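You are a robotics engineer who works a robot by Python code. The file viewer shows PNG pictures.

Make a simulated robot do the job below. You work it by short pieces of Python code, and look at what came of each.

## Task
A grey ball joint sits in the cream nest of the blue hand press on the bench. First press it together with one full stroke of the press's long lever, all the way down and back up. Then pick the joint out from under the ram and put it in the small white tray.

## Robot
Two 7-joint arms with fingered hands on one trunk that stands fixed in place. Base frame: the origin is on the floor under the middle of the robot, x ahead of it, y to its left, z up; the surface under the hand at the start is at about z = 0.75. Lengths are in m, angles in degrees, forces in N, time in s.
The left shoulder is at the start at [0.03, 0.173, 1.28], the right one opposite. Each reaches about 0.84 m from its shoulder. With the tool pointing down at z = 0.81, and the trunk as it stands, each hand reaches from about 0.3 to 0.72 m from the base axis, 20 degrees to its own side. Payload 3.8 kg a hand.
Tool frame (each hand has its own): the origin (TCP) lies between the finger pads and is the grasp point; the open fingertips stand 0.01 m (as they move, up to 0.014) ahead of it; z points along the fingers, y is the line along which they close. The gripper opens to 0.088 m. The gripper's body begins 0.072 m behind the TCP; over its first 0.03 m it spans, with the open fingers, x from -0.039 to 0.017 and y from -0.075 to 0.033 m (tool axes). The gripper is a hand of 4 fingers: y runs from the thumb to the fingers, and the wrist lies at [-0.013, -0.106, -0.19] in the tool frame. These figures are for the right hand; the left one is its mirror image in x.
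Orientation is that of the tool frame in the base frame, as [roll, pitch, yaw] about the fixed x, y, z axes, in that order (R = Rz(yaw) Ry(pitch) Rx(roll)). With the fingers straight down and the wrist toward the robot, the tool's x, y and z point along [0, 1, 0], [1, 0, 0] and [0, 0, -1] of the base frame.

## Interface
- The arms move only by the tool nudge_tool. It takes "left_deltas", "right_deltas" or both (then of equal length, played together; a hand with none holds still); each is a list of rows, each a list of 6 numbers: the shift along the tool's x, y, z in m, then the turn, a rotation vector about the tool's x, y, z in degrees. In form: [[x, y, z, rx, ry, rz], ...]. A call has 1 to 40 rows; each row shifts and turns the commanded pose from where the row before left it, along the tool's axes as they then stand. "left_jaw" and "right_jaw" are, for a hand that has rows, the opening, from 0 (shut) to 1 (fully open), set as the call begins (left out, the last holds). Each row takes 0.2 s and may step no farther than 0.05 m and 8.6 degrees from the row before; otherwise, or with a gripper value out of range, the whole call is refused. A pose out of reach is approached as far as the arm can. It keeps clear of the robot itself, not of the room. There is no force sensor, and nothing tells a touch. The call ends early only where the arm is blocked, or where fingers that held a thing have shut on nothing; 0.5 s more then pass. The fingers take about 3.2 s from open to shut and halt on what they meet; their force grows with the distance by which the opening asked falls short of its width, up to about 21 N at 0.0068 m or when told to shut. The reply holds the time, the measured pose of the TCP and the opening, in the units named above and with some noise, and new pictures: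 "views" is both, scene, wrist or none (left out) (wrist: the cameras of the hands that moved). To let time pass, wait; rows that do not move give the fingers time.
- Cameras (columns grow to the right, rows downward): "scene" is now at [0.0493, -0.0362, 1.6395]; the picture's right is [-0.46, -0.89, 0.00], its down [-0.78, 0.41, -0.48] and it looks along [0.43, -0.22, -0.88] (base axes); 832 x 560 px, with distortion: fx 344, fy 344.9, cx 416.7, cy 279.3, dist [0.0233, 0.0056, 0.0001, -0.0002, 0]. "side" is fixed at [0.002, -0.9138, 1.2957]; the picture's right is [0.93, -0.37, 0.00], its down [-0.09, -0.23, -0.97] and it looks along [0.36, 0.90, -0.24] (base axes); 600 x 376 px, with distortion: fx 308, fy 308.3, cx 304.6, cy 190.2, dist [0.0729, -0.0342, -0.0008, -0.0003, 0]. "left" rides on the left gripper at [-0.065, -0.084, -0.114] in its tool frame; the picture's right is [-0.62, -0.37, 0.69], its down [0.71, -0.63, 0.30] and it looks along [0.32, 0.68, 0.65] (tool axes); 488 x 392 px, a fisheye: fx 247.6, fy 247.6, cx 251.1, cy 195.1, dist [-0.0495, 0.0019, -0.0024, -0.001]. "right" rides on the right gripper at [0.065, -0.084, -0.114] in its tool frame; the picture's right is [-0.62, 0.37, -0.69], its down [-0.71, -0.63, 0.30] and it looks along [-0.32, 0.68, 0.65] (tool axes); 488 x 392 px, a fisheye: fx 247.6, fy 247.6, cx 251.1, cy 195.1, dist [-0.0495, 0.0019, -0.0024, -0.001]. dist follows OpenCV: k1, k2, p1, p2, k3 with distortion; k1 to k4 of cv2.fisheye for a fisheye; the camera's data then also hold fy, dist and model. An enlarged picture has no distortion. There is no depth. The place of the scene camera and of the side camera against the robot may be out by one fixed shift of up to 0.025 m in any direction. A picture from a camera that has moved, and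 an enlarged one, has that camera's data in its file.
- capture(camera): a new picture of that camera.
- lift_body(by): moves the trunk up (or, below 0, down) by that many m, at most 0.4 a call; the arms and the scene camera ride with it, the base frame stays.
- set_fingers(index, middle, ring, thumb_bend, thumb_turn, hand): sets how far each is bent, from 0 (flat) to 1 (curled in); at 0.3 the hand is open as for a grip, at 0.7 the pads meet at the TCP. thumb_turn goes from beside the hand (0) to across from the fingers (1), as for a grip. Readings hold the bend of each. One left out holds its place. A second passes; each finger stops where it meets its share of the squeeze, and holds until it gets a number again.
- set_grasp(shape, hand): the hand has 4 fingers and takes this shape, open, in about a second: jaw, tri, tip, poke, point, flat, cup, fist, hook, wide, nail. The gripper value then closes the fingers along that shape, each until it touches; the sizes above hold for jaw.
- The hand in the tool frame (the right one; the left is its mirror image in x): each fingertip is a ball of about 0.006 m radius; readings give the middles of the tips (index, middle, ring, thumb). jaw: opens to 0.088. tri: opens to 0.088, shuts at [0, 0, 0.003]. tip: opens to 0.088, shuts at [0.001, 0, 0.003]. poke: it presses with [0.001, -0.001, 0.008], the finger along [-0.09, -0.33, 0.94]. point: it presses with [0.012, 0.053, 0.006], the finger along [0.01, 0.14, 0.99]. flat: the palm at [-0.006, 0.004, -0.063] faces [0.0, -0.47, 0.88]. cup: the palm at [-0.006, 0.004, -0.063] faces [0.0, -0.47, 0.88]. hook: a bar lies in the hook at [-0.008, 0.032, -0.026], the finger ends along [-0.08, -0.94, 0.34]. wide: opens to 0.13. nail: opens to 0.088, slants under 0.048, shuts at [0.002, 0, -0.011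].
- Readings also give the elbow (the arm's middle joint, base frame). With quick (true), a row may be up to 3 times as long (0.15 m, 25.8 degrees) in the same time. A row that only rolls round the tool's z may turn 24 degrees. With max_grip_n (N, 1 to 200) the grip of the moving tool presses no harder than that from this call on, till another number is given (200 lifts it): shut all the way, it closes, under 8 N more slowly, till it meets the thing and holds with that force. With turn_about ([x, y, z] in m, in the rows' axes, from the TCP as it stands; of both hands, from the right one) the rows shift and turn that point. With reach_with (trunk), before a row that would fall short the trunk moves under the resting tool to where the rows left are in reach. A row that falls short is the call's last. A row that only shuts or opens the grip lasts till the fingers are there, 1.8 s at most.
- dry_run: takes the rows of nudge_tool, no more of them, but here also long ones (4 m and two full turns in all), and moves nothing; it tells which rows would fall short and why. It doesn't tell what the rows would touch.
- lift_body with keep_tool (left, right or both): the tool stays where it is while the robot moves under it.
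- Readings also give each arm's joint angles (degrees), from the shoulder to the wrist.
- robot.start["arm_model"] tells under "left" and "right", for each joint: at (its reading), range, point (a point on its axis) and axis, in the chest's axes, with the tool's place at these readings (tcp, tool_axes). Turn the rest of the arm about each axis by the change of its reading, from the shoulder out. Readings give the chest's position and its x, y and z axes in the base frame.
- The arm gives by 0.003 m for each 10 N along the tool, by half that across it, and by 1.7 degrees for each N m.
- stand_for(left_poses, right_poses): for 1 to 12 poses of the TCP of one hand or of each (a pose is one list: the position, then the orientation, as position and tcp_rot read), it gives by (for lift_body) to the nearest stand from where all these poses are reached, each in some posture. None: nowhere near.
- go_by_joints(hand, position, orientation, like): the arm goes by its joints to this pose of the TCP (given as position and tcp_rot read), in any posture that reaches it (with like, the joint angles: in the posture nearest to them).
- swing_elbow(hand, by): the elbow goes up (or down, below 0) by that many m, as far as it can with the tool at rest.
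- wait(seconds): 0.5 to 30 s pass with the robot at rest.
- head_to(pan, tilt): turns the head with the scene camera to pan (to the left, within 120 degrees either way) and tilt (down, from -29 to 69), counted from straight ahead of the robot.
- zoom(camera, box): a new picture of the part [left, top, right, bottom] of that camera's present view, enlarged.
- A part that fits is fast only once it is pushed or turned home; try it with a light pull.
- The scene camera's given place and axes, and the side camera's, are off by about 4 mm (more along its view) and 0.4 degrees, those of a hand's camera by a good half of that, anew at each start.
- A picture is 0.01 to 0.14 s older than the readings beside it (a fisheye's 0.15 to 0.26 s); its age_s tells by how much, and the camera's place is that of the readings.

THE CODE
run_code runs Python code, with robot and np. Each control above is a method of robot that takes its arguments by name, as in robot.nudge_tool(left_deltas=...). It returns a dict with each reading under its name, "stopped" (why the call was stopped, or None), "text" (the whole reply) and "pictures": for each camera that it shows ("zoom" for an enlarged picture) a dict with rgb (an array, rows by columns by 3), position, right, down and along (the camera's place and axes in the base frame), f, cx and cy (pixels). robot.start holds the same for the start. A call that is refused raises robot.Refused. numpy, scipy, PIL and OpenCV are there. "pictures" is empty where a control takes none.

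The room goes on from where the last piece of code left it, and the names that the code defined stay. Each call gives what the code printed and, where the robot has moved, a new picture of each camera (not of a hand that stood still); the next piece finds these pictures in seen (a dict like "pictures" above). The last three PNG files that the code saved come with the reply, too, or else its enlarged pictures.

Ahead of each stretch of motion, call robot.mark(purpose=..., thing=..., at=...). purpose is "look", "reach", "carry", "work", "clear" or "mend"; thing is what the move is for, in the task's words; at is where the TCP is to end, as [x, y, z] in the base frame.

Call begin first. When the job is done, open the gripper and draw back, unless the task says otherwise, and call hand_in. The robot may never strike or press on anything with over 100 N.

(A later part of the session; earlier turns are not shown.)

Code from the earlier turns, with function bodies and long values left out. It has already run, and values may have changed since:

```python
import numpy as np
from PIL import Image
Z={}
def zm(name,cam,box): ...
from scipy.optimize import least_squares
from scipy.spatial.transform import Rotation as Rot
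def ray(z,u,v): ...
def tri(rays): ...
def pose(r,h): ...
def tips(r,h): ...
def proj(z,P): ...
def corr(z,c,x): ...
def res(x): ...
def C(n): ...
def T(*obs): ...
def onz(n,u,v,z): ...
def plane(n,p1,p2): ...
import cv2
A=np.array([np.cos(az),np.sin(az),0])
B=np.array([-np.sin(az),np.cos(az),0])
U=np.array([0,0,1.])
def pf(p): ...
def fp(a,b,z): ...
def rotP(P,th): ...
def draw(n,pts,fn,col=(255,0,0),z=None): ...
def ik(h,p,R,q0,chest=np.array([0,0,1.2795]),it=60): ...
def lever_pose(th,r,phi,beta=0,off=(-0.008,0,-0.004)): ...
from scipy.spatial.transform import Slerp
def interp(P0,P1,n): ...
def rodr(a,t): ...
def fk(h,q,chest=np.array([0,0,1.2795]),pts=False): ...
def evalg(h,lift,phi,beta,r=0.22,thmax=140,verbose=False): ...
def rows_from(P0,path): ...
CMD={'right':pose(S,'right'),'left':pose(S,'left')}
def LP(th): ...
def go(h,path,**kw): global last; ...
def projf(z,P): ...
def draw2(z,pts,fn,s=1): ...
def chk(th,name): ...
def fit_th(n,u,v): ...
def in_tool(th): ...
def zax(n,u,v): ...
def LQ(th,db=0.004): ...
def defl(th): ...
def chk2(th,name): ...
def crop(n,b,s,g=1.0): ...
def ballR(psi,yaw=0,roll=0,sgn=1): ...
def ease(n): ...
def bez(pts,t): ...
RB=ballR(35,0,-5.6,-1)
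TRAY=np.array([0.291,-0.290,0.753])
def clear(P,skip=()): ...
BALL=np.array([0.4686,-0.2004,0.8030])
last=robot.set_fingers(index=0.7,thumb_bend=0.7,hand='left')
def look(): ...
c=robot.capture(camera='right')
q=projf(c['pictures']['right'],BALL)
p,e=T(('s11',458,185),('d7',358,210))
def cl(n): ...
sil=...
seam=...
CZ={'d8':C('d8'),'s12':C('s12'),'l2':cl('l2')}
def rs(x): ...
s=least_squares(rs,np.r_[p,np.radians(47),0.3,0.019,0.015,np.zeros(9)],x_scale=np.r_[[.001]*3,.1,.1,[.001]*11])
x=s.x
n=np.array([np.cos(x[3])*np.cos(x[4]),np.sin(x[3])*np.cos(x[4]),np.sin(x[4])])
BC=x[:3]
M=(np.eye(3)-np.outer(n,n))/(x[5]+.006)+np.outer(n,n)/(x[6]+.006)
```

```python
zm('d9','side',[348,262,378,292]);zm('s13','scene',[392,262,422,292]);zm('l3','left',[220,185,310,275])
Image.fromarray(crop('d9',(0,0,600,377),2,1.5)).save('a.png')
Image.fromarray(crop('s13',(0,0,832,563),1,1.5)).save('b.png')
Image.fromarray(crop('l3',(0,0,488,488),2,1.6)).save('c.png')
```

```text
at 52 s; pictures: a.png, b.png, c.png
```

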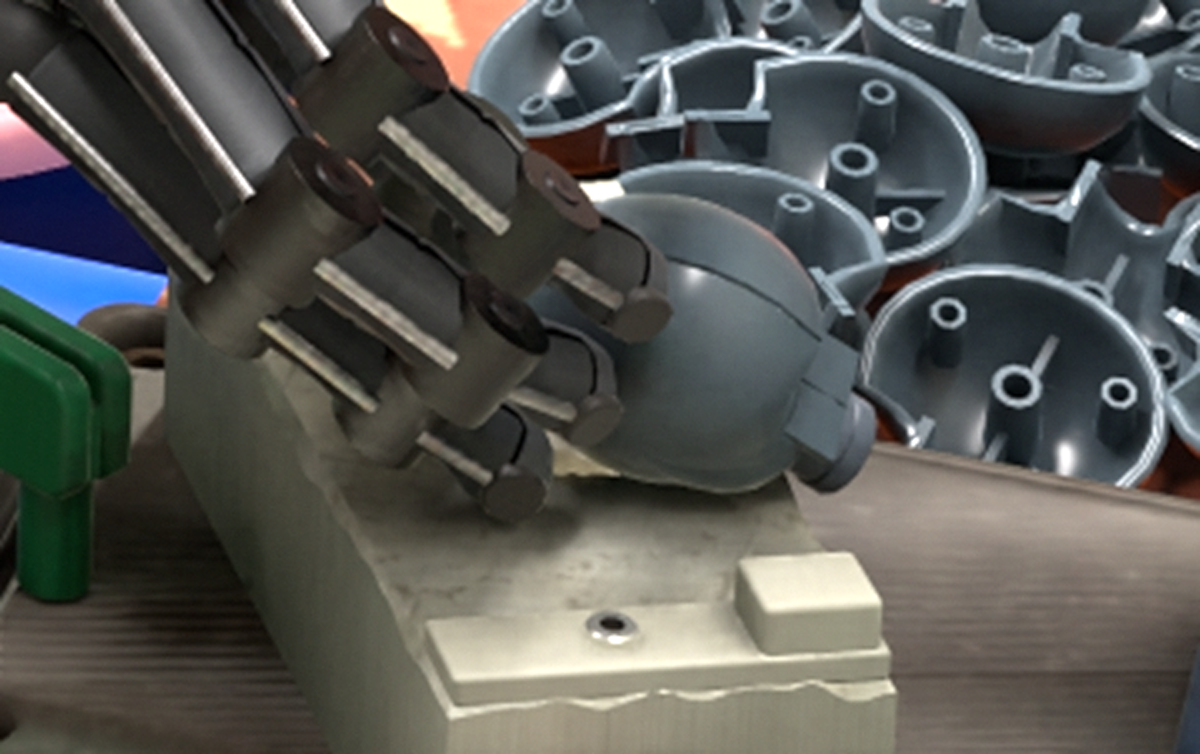

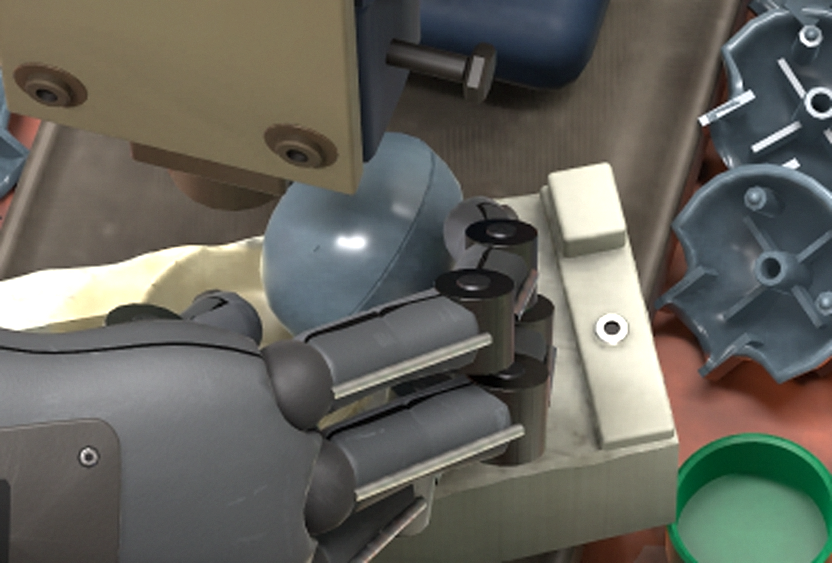

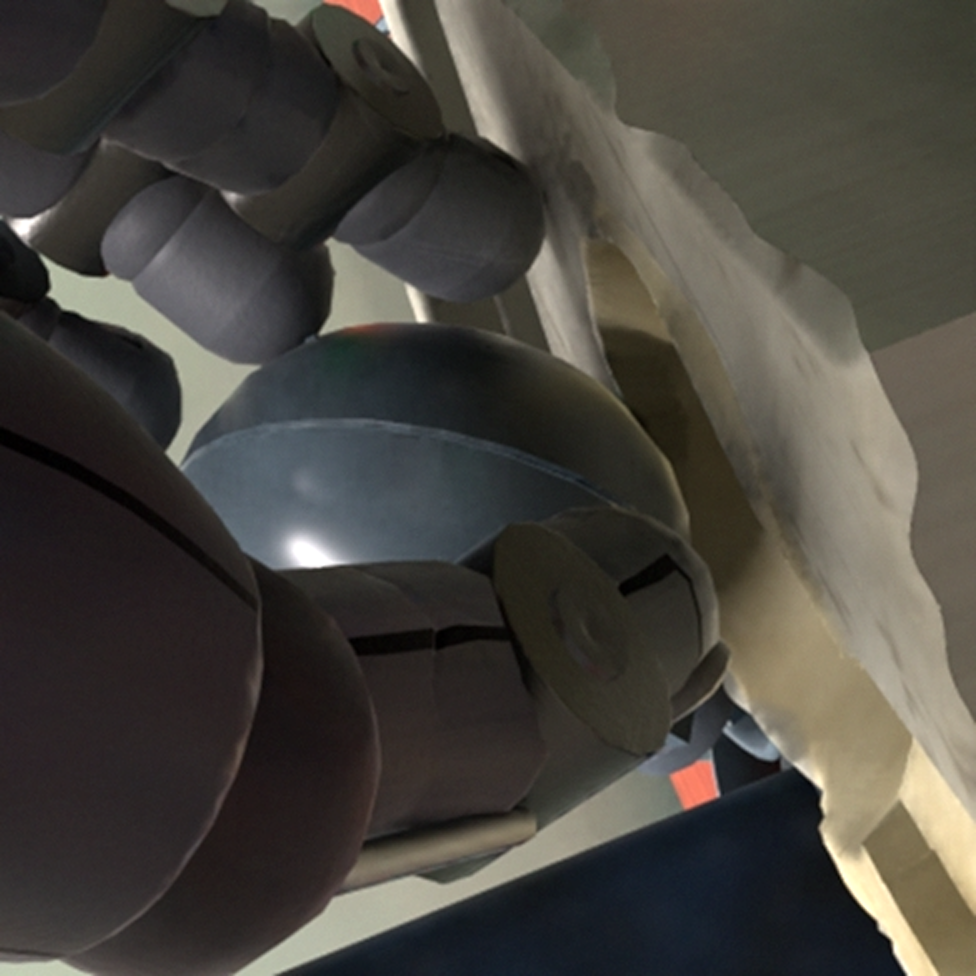

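```python
sil.pop('l2');seam.pop('l2');CZ.pop('l2')
sil['l3']=[(u/2,v/2) for u,v in((186,455),(225,397),(330,333),(420,322),(520,342),(620,402),(675,470),(690,530))]
seam['l3']=[(u/2,v/2) for u,v in((215,440),(290,423),(400,425),(500,452),(600,495))]
CZ['l3']=cl('l3')
s=least_squares(rs,x,x_scale=np.r_[[.001]*3,.1,.1,[.001]*11]);x=s.x
n=np.array([np.cos(x[3])*np.cos(x[4]),np.sin(x[3])*np.cos(x[4]),np.sin(x[4])])
BC=x[:3];print(s.cost,pf(BC)*1000,'n',n@A,n@B,n[2],x[5:7]*1000,x[7:]*1000)
M=(np.eye(3)-np.outer(n,n))/(x[5]+.006)+np.outer(n,n)/(x[6]+.006)
print([(np.linalg.norm(M@(t-BC))-1)*23 for t in tips(last,'left')])
print([pf(t)*1000 for t in tips(last,'left')])
o,d=ray(CZ['d8'],848/2,445/2);t=((BC-o)@n)/(d@n);print('stub',pf(o+d*t)*1000,d@n)
for t in np.arange(0.96,0.99,0.005): print(pf(o+d*t)*1000,(o+d*t-BC)@n)
```

```text
37.68528411239359 [ 16.363 -13.308 813.373] n 0.029658111810758142 0.8297607581571268 0.557330674399257 [18.839 15.647] [-0.523 -0.693 -0.785  1.156  0.209 -0.045 -0.633  0.484  0.83 ]
[np.float64(1.9474064532668018), np.float64(0.8563195207081558), np.float64(4.239345980679062), np.float64(7.377199609281201)]
[array([ -0.474, -29.33 , 804.675]), array([  6.287, -34.779, 818.747]), array([ 11.401, -34.384, 832.922]), array([ -2.672,  11.014, 806.995])]
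stub [ 35.027  -6.081 801.62 ] 0.43615541328857493
[ 36.002 -13.021 805.595] -0.0035143137693822556
[ 35.397  -8.714 803.128] -0.001333536702939331
[ 34.792  -4.408 800.661] 0.0008472403635035582
[ 34.188  -0.101 798.194] 0.0030280174299464504
[ 33.583   4.206 795.727] 0.005208794496389345
[ 32.978   8.513 793.261] 0.007389571562832172
[ 32.373  12.82  790.794] 0.009570348629275095
at 52 s; pictures: none, as the robot has not moved
```

```python
pm,Rm=pose(last,'left')
k,e=T(('s11',412,285),('d7',445/2,137/2));print('ring knuckle tool',Rm.T@(k-pm),e,'ball in tool',Rm.T@(BC-pm))
RB2=ballR(30,0,2.0,-1)
MID=np.array([0.0087,0.0356,0.0033])
m0=CMD['left'][0]+CMD['left'][1]@MID
m1=m0-0.007*B+0.003*U
sl2=Slerp([0,1],Rot.from_matrix([RB,RB2]))
path=[]
for t in ease(5):
    R=sl2(t).as_matrix();path.append((m0+(m1-m0)*t-R@MID,R))
for P in path: print(clear(P),[ (pf(P[0]+P[1]@np.array(v))*1000).round(1) for v in ((-0.0044,0.0355,0.0042),MID,(0.0232,0.0366,-0.0007),(0,-0.0373,0.003),(-0.0016,-0.0114,0.0028))])
```

```text
ring knuckle tool [ 0.027  0.025 -0.069] [0. 0.] ball in tool [0.012 0.014 0.015]
{'head': 0.015, 'hub': 0.053, 'ram': 0.02, 'disc': 0.152, 'bench': 0.024, 'green': 0.016} [array([  0.5, -36.7, 807.1]), array([  7.2, -35.8, 818.4]), array([ 12. , -35.7, 832.7]), array([ -1.2,  36.2, 806.8]), array([ -1.1,  10.3, 807.2])]
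{'head': 0.016, 'hub': 0.054, 'ram': 0.022, 'disc': 0.151, 'bench': 0.025, 'green': 0.017} [array([  0.8, -37.9, 807.6]), array([  7.2, -37.3, 819.1]), array([ 11.7, -37.7, 833.4]), array([  0.2,  35.1, 809.1]), array([ -0.2,   9.1, 808.9])]
{'head': 0.016, 'hub': 0.054, 'ram': 0.024, 'disc': 0.149, 'bench': 0.025, 'green': 0.019} [array([  1. , -39.2, 808.2]), array([  7.2, -39.1, 819.8]), array([ 11.4, -39.9, 834.3]), array([  1.6,  33.7, 811.7]), array([  0.9,   7.8, 810.8])]
{'head': 0.017, 'hub': 0.055, 'ram': 0.026, 'disc': 0.148, 'bench': 0.026, 'green': 0.021} [array([  1.2, -40.4, 808.8]), array([  7.2, -40.6, 820.5]), array([ 11.1, -41.9, 835. ]), array([  3. ,  32.4, 814.1]), array([  1.8,   6.5, 812.5])]
{'head': 0.018, 'hub': 0.056, 'ram': 0.027, 'disc': 0.147, 'bench': 0.026, 'green': 0.022} [array([  1.4, -41.2, 809.2]), array([  7.2, -41.7, 821. ]), array([ 10.9, -43.2, 835.5]), array([  3.8,  31.4, 815.8]), array([  2.4,   5.6, 813.7])]
at 52 s; pictures: none, as the robot has not moved
```

```python
robot.mark(purpose='mend',thing='grey ball joint',at=[float(v) for v in BC])
r=go('left',path,left_jaw=0.68)
print(r['left_fingertips'])
def look2(nm):
    print([(pf(t)*1000).round(1) for t in tips(last,'left')])
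    zm('d'+nm,'side',[343,258,383,296]);zm('s'+nm,'scene',[388,260,424,296]);zm('l'+nm,'left',[200,160,330,290])
    Image.fromarray(crop('d'+nm,(0,0,600,377),2,1.5)).save('a.png')
    Image.fromarray(crop('s'+nm,(0,0,832,563),1,1.5)).save('b.png')
    Image.fromarray(crop('l'+nm,(0,0,488,488),2,1.6)).save('c.png')
look2('20')
```

```text
stopped None t 54.0 pos [ 0.464 -0.205  0.816] err mm [-0.518 -0.063 -0.352] rot err [ 0.277 -0.03   0.155] w 0.0602 q [-33.4, 111.6, -34.8, 64.5, -51.1, -67.9, -47.3] chest [0.0004, 0.0006, 1.279]
[[-0.0048, 0.0367, 0.0028], [0.0091, 0.0349, 0.0025], [0.0232, 0.0366, -0.0007], [-0.0004, -0.0361, 0.0032]]
[array([ -0.3, -42.7, 809. ]), array([  6.4, -41.4, 821.2]), array([ 10.7, -43.7, 834.9]), array([  3.3,  29.9, 815.1])]
at 55 s; pictures: scene, left, side, a.png, b.png, c.png
```

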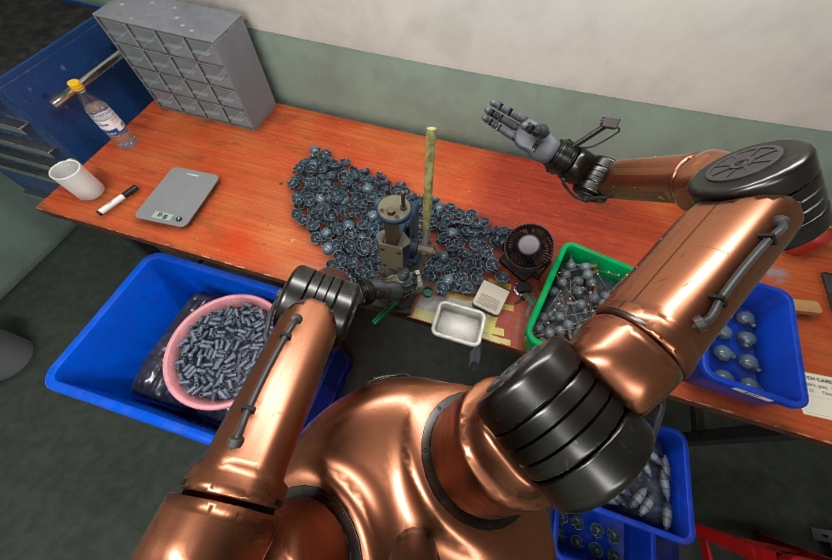

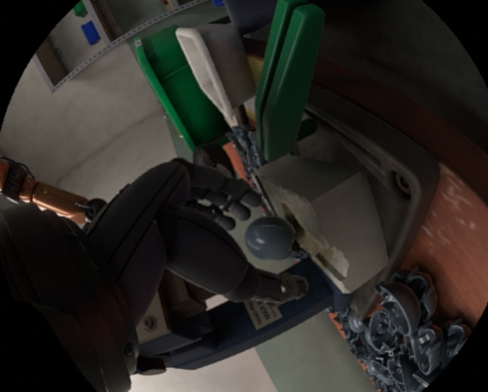

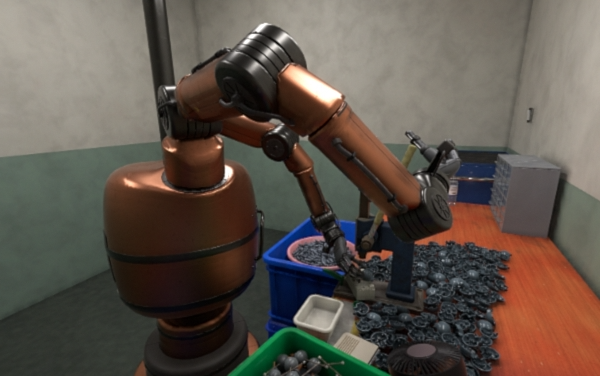

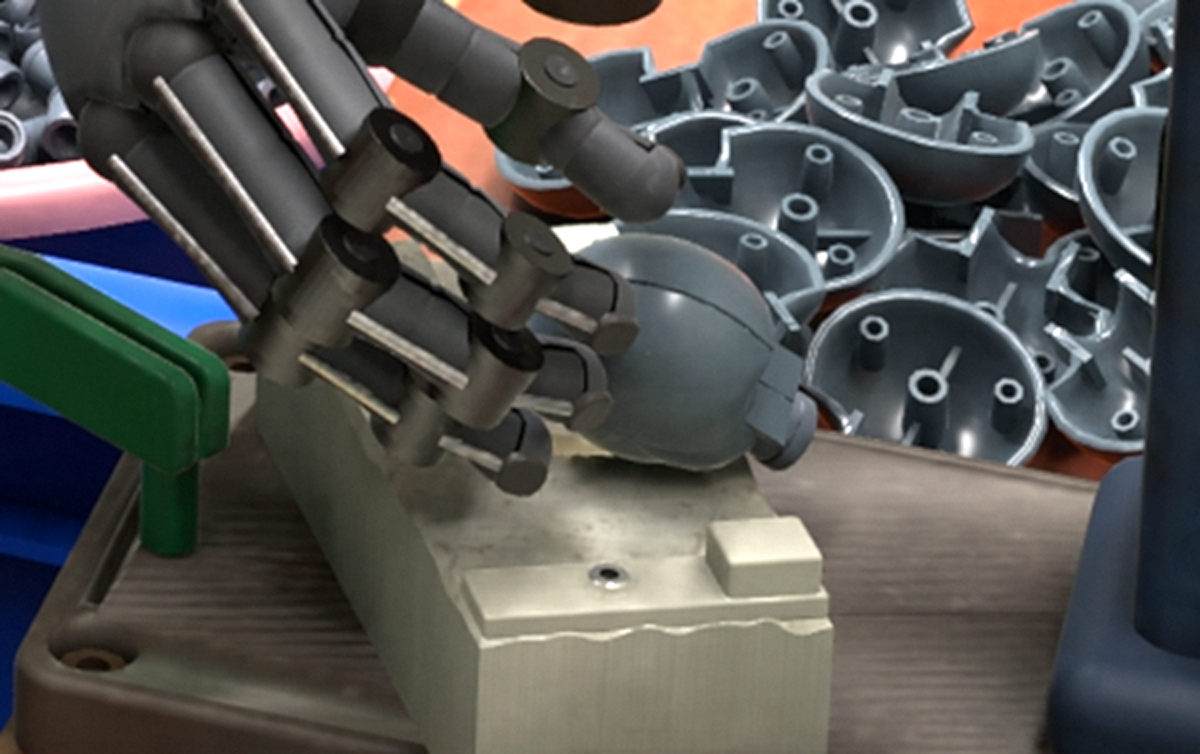

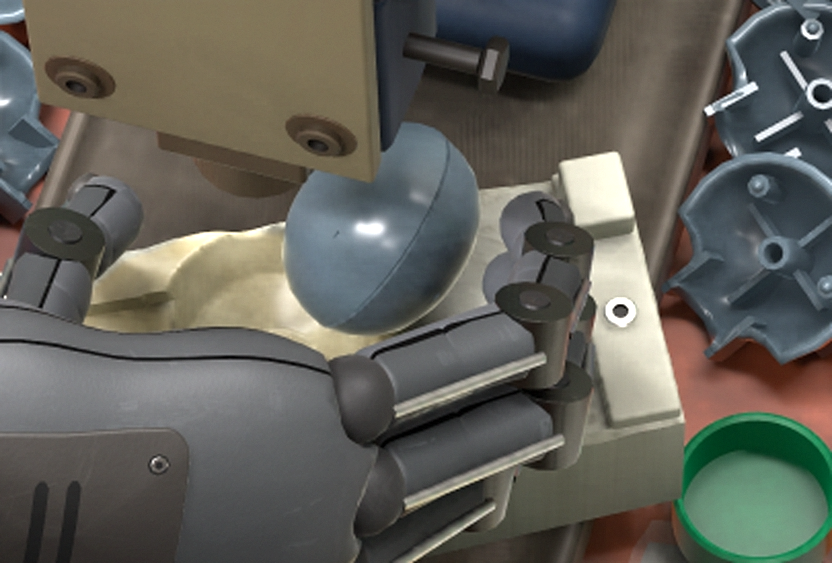

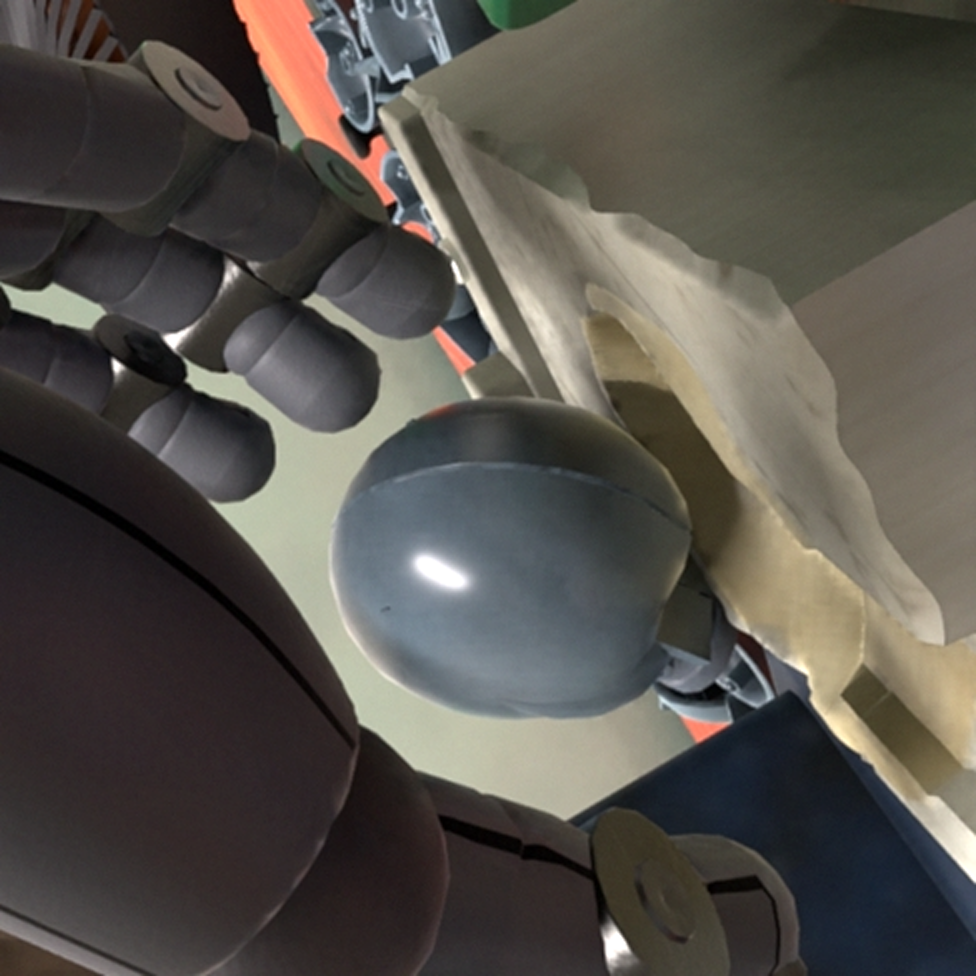

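```python
h2=lambda L:[(u/2,v/2) for u,v in L]
sil={'d20':h2([(610,236),(660,234),(720,258),(757,292),(700,470),(630,459),(533,318)]),
     's20':[(285,240),(295,195),(312,172),(295,288),(325,322),(370,335),(420,320),(460,275),(479,215),(467,165),(420,123)],
     'l20':h2([(330,550),(345,490),(385,442),(500,396),(570,403),(640,440),(680,485),(345,625),(400,683),(480,712)])}
seam={'d20':h2([(640,282),(700,300),(740,323),(768,345)]),
      's20':[(449,150),(440,195),(415,245),(380,290),(345,320)],
      'l20':h2([(370,487),(420,469),(500,463),(580,476),(660,510)])}
CZ={'d20':C('d20'),'s20':C('s20'),'l20':cl('l20')}
s=least_squares(rs,x,x_scale=np.r_[[.001]*3,.1,.1,[.001]*11]);x=s.x
n=np.array([np.cos(x[3])*np.cos(x[4]),np.sin(x[3])*np.cos(x[4]),np.sin(x[4])])
BC=x[:3].copy();print(s.cost,pf(BC)*1000,'n',n@A,n@B,n[2],x[5:7]*1000,x[7:]*1000)
pm,Rm=pose(last,'left')
def T3(obs):
    rr=[]
    for k,u,v in obs:
        o,d=ray(CZ[k],u,v);i=list(CZ).index(k);rr.append((o+x[7+3*i:10+3*i],d))
    return tri(rr)
for nm,obs in {'thumb':[('d20',640/2,183/2),('s20',108,213),('l20',720/2,905/2)],'middle':[('d20',572/2,375/2),('s20',518,285),('l20',330/2,380/2)],'ring':[('d20',598/2,298/2),('s20',534,226),('l20',226/2,452/2)],'index':[('d20',513/2,445/2),('l20',402/2,287/2)]}.items():
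    p,e=T3(obs);print(nm,Rm.T@(p-pm)*1000,pf(p)*1000,np.array(e)*1000)
print('ball in tool',Rm.T@(BC-pm)*1000)
G2=(BC-RB2@np.array([0.0008,0,0.0025]),RB2)
print(clear(G2),[(pf(G2[0]+RB2@np.array(v))*1000).round(1) for v in ((-0.005,0.022,0.0058),(0.009,0.022,0.005),(0.023,0.022,0.001),(0,-0.023,0.004))])
```

```text
18.281804591759574 [ 15.954 -14.909 813.806] n 0.04727236517000127 0.8401186803541258 0.5403387145219897 [18.933 15.322] [-0.319 -0.54  -1.415  0.101 -0.774  0.113  0.219  1.314  1.302]
thumb [  0.717 -36.326   3.655] [  4.293  30.058 815.863] [0.412 0.854 1.187]
middle [10.141 34.535  3.637] [  7.956 -41.106 821.546] [0.579 0.485 0.333]
ring [24.13  35.718  0.025] [ 11.807 -42.832 835.414] [0.557 0.356 0.493]
index [-3.894 35.045  3.021] [  0.395 -41.091 809.694] [0.385 0.385]
ball in tool [ 6.46   8.511 14.562]
{'head': 0.01, 'hub': 0.049, 'ram': 0.023, 'disc': 0.138, 'bench': 0.024, 'green': 0.024} [array([ 15.5, -36.7, 806.5]), array([ 21.8, -37.2, 819. ]), array([ 25.4, -37.7, 833.1]), array([ 17.3,   8.1, 813.1])]
at 55 s; pictures: none, as the robot has not moved
```

```python
G2=(G2[0]+0.0013*U-0.0003*A,RB2)
P0=CMD['left']
path=[(P0[0]+(G2[0]-P0[0])*t,RB2) for t in ease(4)]
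r=go('left',path,left_jaw=0.53,max_grip_n=7)
print(r['left_fingertips'])
look2('21')
```

```text
stopped None t 58.1 pos [ 0.466 -0.22   0.816] err mm [-1.92   0.207  0.336] rot err [ 0.25  -0.036  0.055] w 0.0469 q [-33.9, 112.6, -34.2, 61.4, -51.2, -65.7, -45.6] chest [0.0004, 0.0006, 1.279]
[[-0.0054, 0.029, 0.0028], [0.0097, 0.0292, 0.0032], [0.0232, 0.0299, 0.0003], [-0.0001, -0.0297, 0.0033]]
[array([ 10.9, -44.8, 809. ]), array([ 18.8, -45.6, 821.8]), array([ 23. , -46.8, 834.9]), array([ 14.8,  13.7, 815.2])]
at 59 s; pictures: scene, left, side, a.png, b.png, c.png
```

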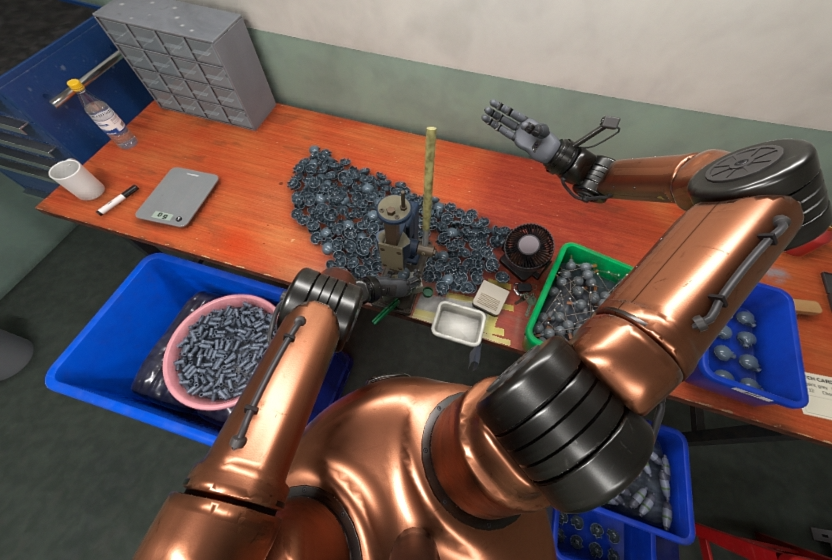

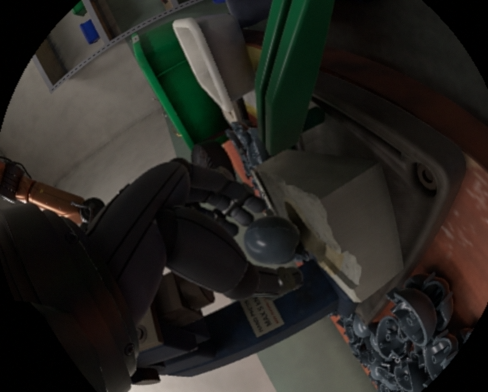

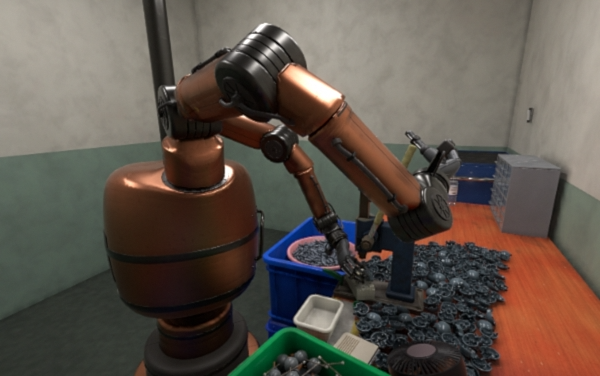

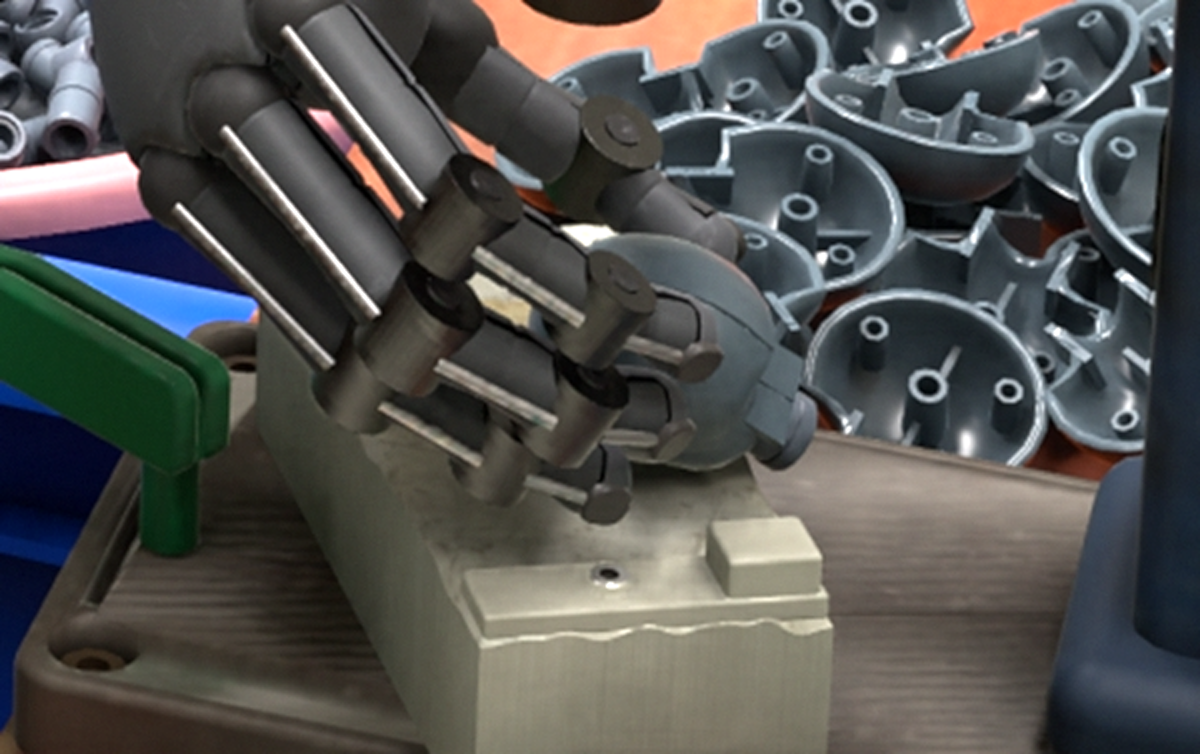

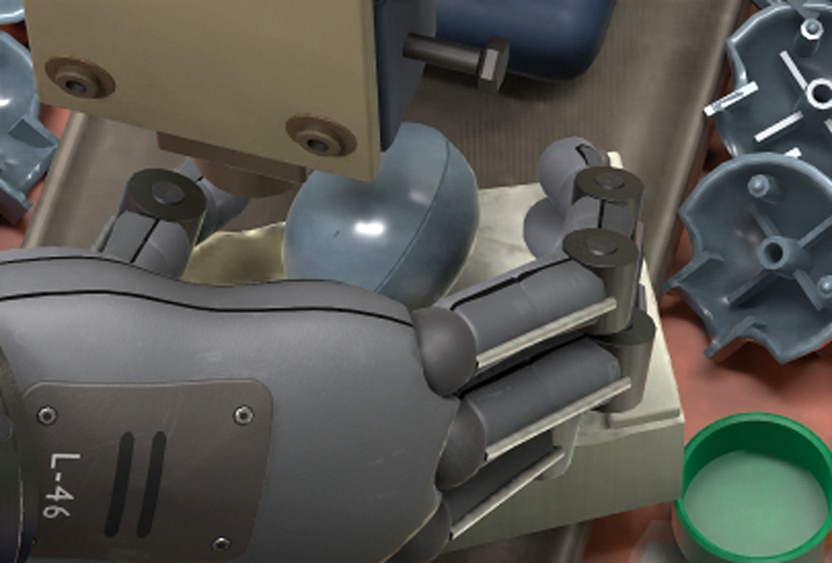

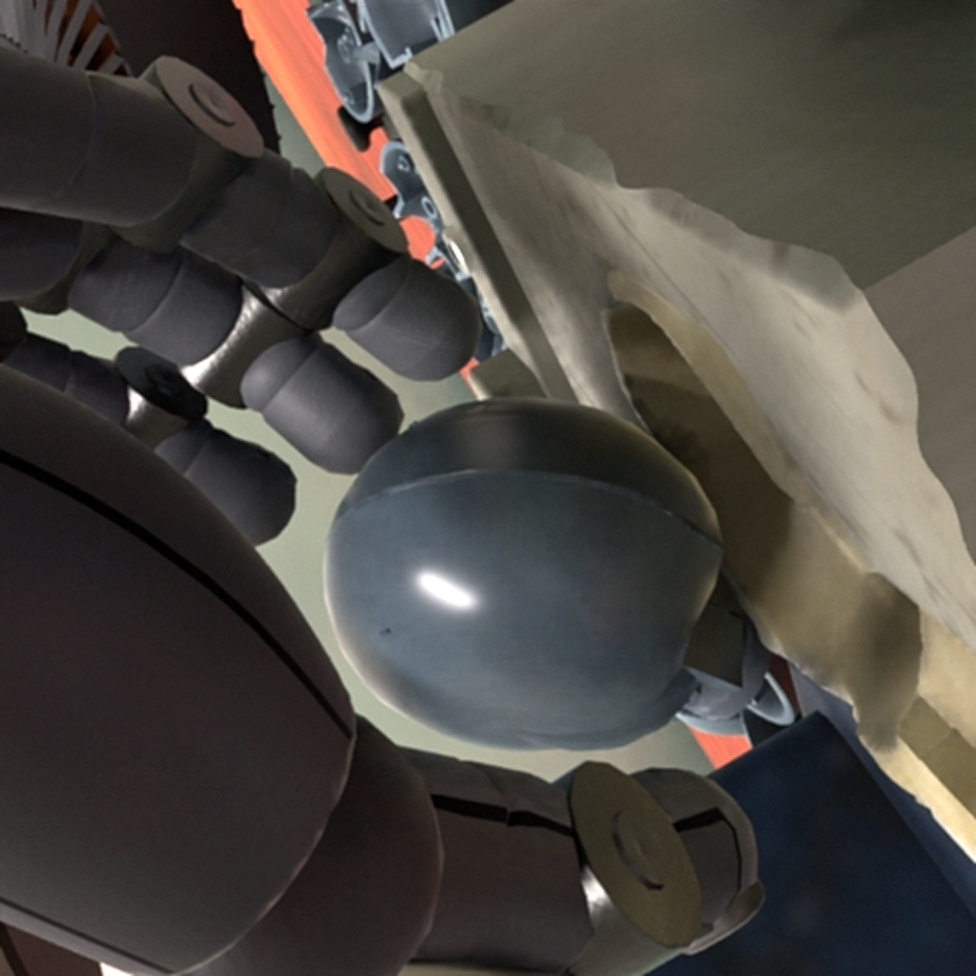

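```python
G3=(G2[0]+0.0025*A-0.001*U+0.0008*B,RB2)
r=go('left',[G3]*5,left_jaw=0.27,max_grip_n=7)
print(r['left_fingertips'],r['left_bend'])
look2('22')
```

```text
stopped None t 62.5 pos [ 0.469 -0.221  0.814] err mm [-1.188  0.04  -0.964] rot err [ 0.25  -0.036  0.055] w 0.0251 q [-33.5, 113.1, -34.4, 59.8, -51.5, -65.2, -44.8] chest [0.0004, 0.0006, 1.279]
[[-0.0049, 0.0183, 0.0039], [0.0087, 0.0184, 0.0025], [0.0228, 0.0127, -0.0001], [0.0, -0.0205, 0.0018]] [0.59, 0.59, 0.64, 0.58, 1.0]
[array([ 15.4, -33. , 806.9]), array([ 21. , -33.6, 819.4]), array([ 25.8, -28.4, 833.1]), array([ 16.5,   5.6, 813.5])]
at 63 s; pictures: scene, left, side, a.png, b.png, c.png
```

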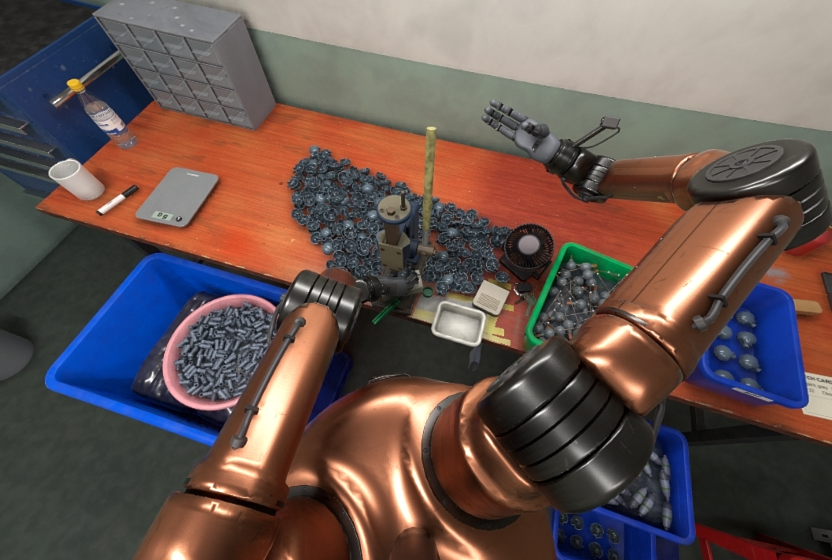

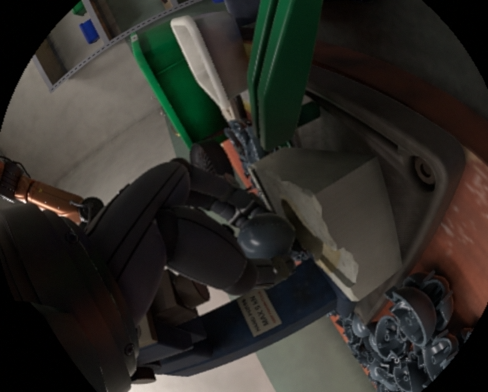

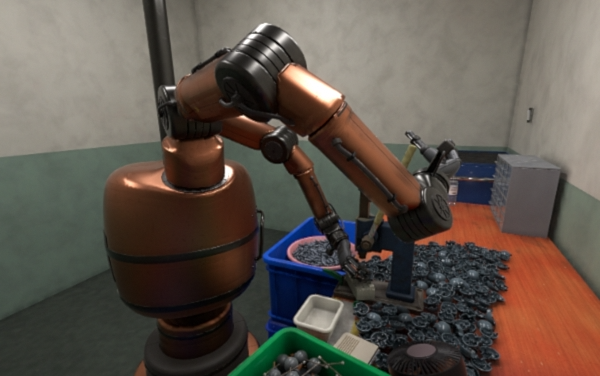

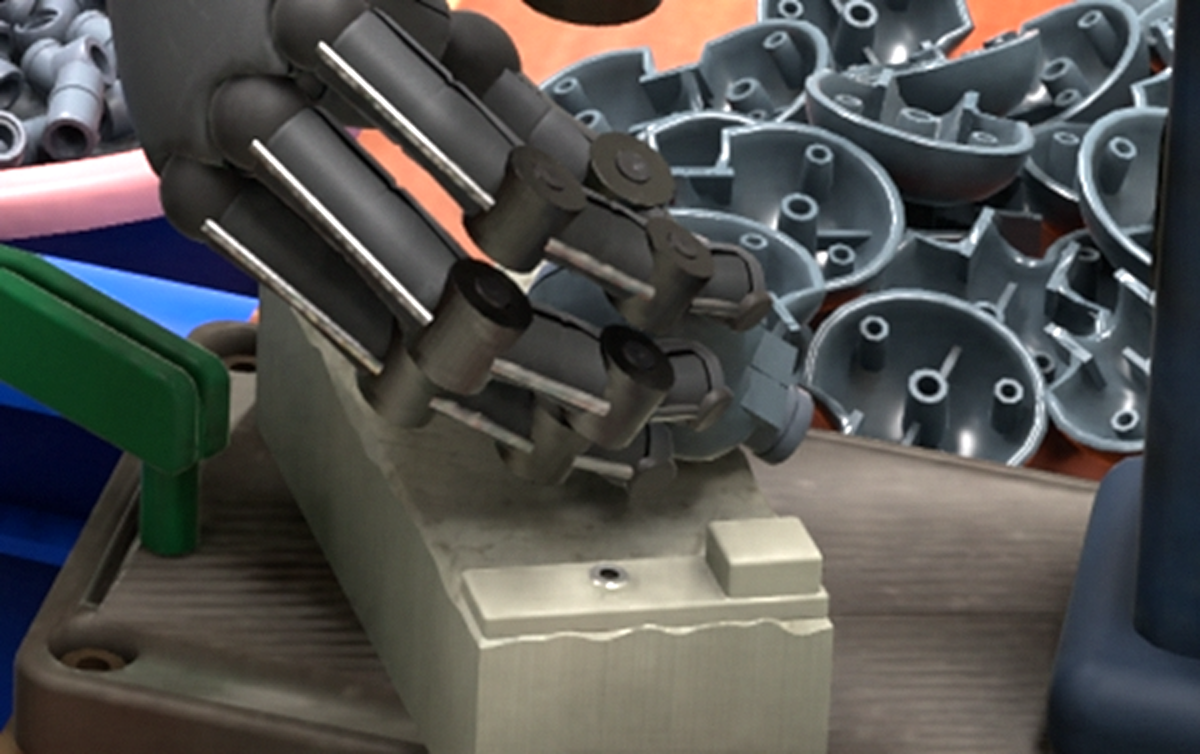

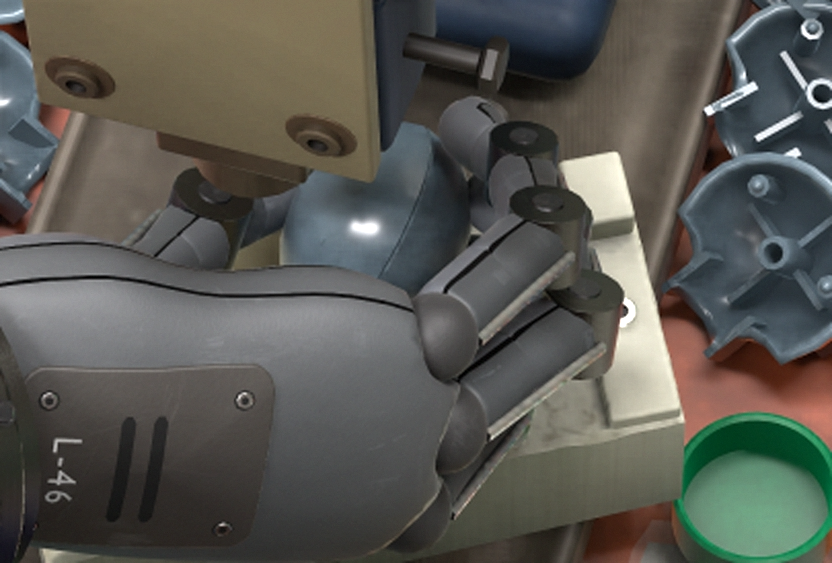

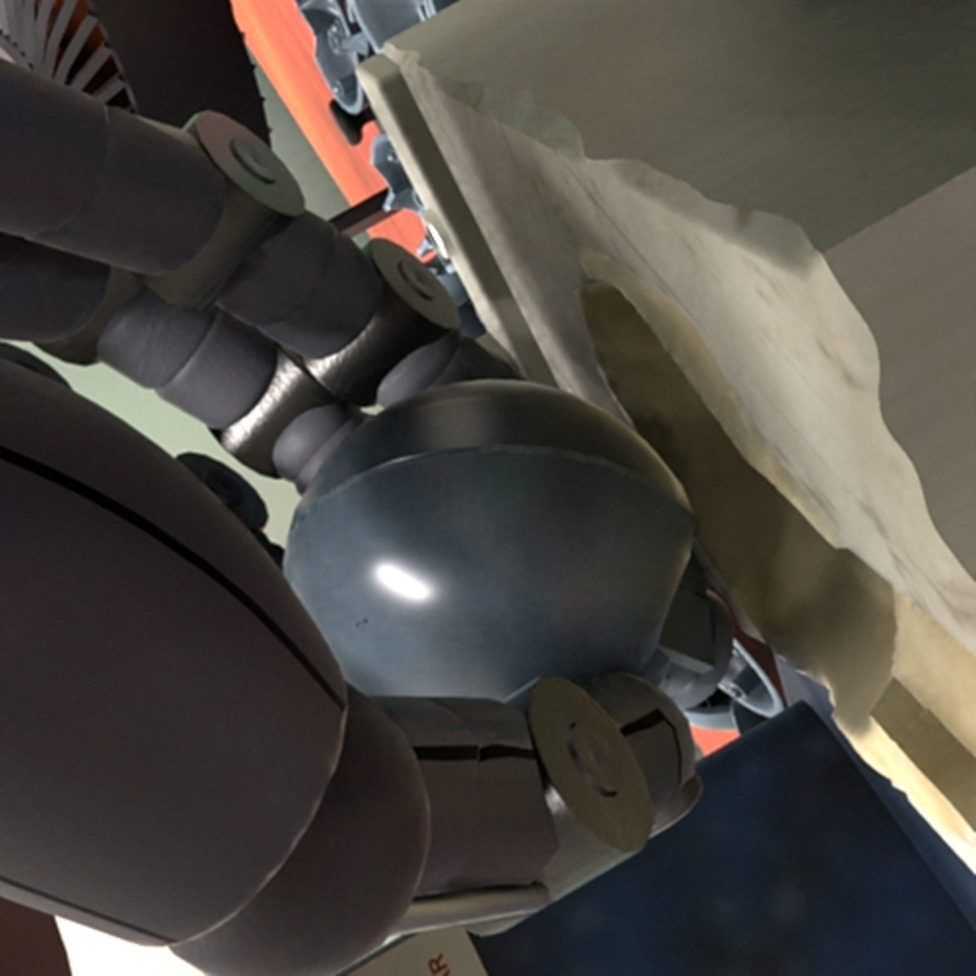

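```python
BIN=np.array([0.002,-0.0005,0.001])
RT=ballR(62,0,2.0,-1)
GT=(TRAY+0.03*U-RT@BIN,RT)
p0=CMD['left'][0]
path=[(p0+da*A+dz*U+db*B,RB2) for da,db,dz in ((-0.0005,0,0.003),(-0.002,0,0.007),(-0.009,0,0.010),(-0.020,0,0.013),(-0.034,-0.001,0.018),(-0.048,-0.004,0.024),(-0.058,-0.009,0.028))]
for P in path: print(clear(P))
robot.mark(purpose='carry',thing='grey ball joint',at=[float(v) for v in GT[0]])
r=go('left',path)
print(r['left_fingertips'],r['left_bend'])
zm('d23','side',[290,240,390,340]);zm('s23','scene',[370,260,500,360]);zm('l23','left',[200,160,330,290])
Image.fromarray(crop('d23',(0,0,600,377),2,1.3)).save('a.png')
Image.fromarray(crop('s23',(0,0,832,563),1,1.1)).save('b.png')
Image.fromarray(crop('l23',(0,0,488,488),2,1.6)).save('c.png')
```

```text
{'head': 0.007, 'hub': 0.045, 'ram': 0.02, 'disc': 0.134, 'bench': 0.028, 'green': 0.026}
{'head': 0.004, 'hub': 0.043, 'ram': 0.017, 'disc': 0.132, 'bench': 0.032, 'green': 0.028}
{'head': 0.008, 'hub': 0.045, 'ram': 0.018, 'disc': 0.135, 'bench': 0.035, 'green': 0.029}
{'head': 0.018, 'hub': 0.051, 'ram': 0.022, 'disc': 0.139, 'bench': 0.038, 'green': 0.031}
{'head': 0.021, 'hub': 0.054, 'ram': 0.023, 'disc': 0.144, 'bench': 0.043, 'green': 0.032}
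{'head': 0.025, 'hub': 0.057, 'ram': 0.024, 'disc': 0.148, 'bench': 0.049, 'green': 0.031}
{'head': 0.028, 'hub': 0.06, 'ram': 0.026, 'disc': 0.15, 'bench': 0.053, 'green': 0.032}
stopped None t 65.7 pos [ 0.421 -0.188  0.844] err mm [-0.605  0.612  1.136] rot err [-0.282 -0.12   0.312] w 0.0256 q [-38.1, 104.7, -32.1, 83.3, -48.9, -74.0, -56.6] chest [0.0004, 0.0006, 1.279]
[[-0.0048, 0.018, 0.0035], [0.0096, 0.0179, 0.0033], [0.0236, 0.0122, 0.0003], [-0.0002, -0.0216, 0.0035]] [0.6, 0.59, 0.64, 0.57, 1.0]
at 67 s; pictures: scene, left, side, a.png, b.png, c.png
```

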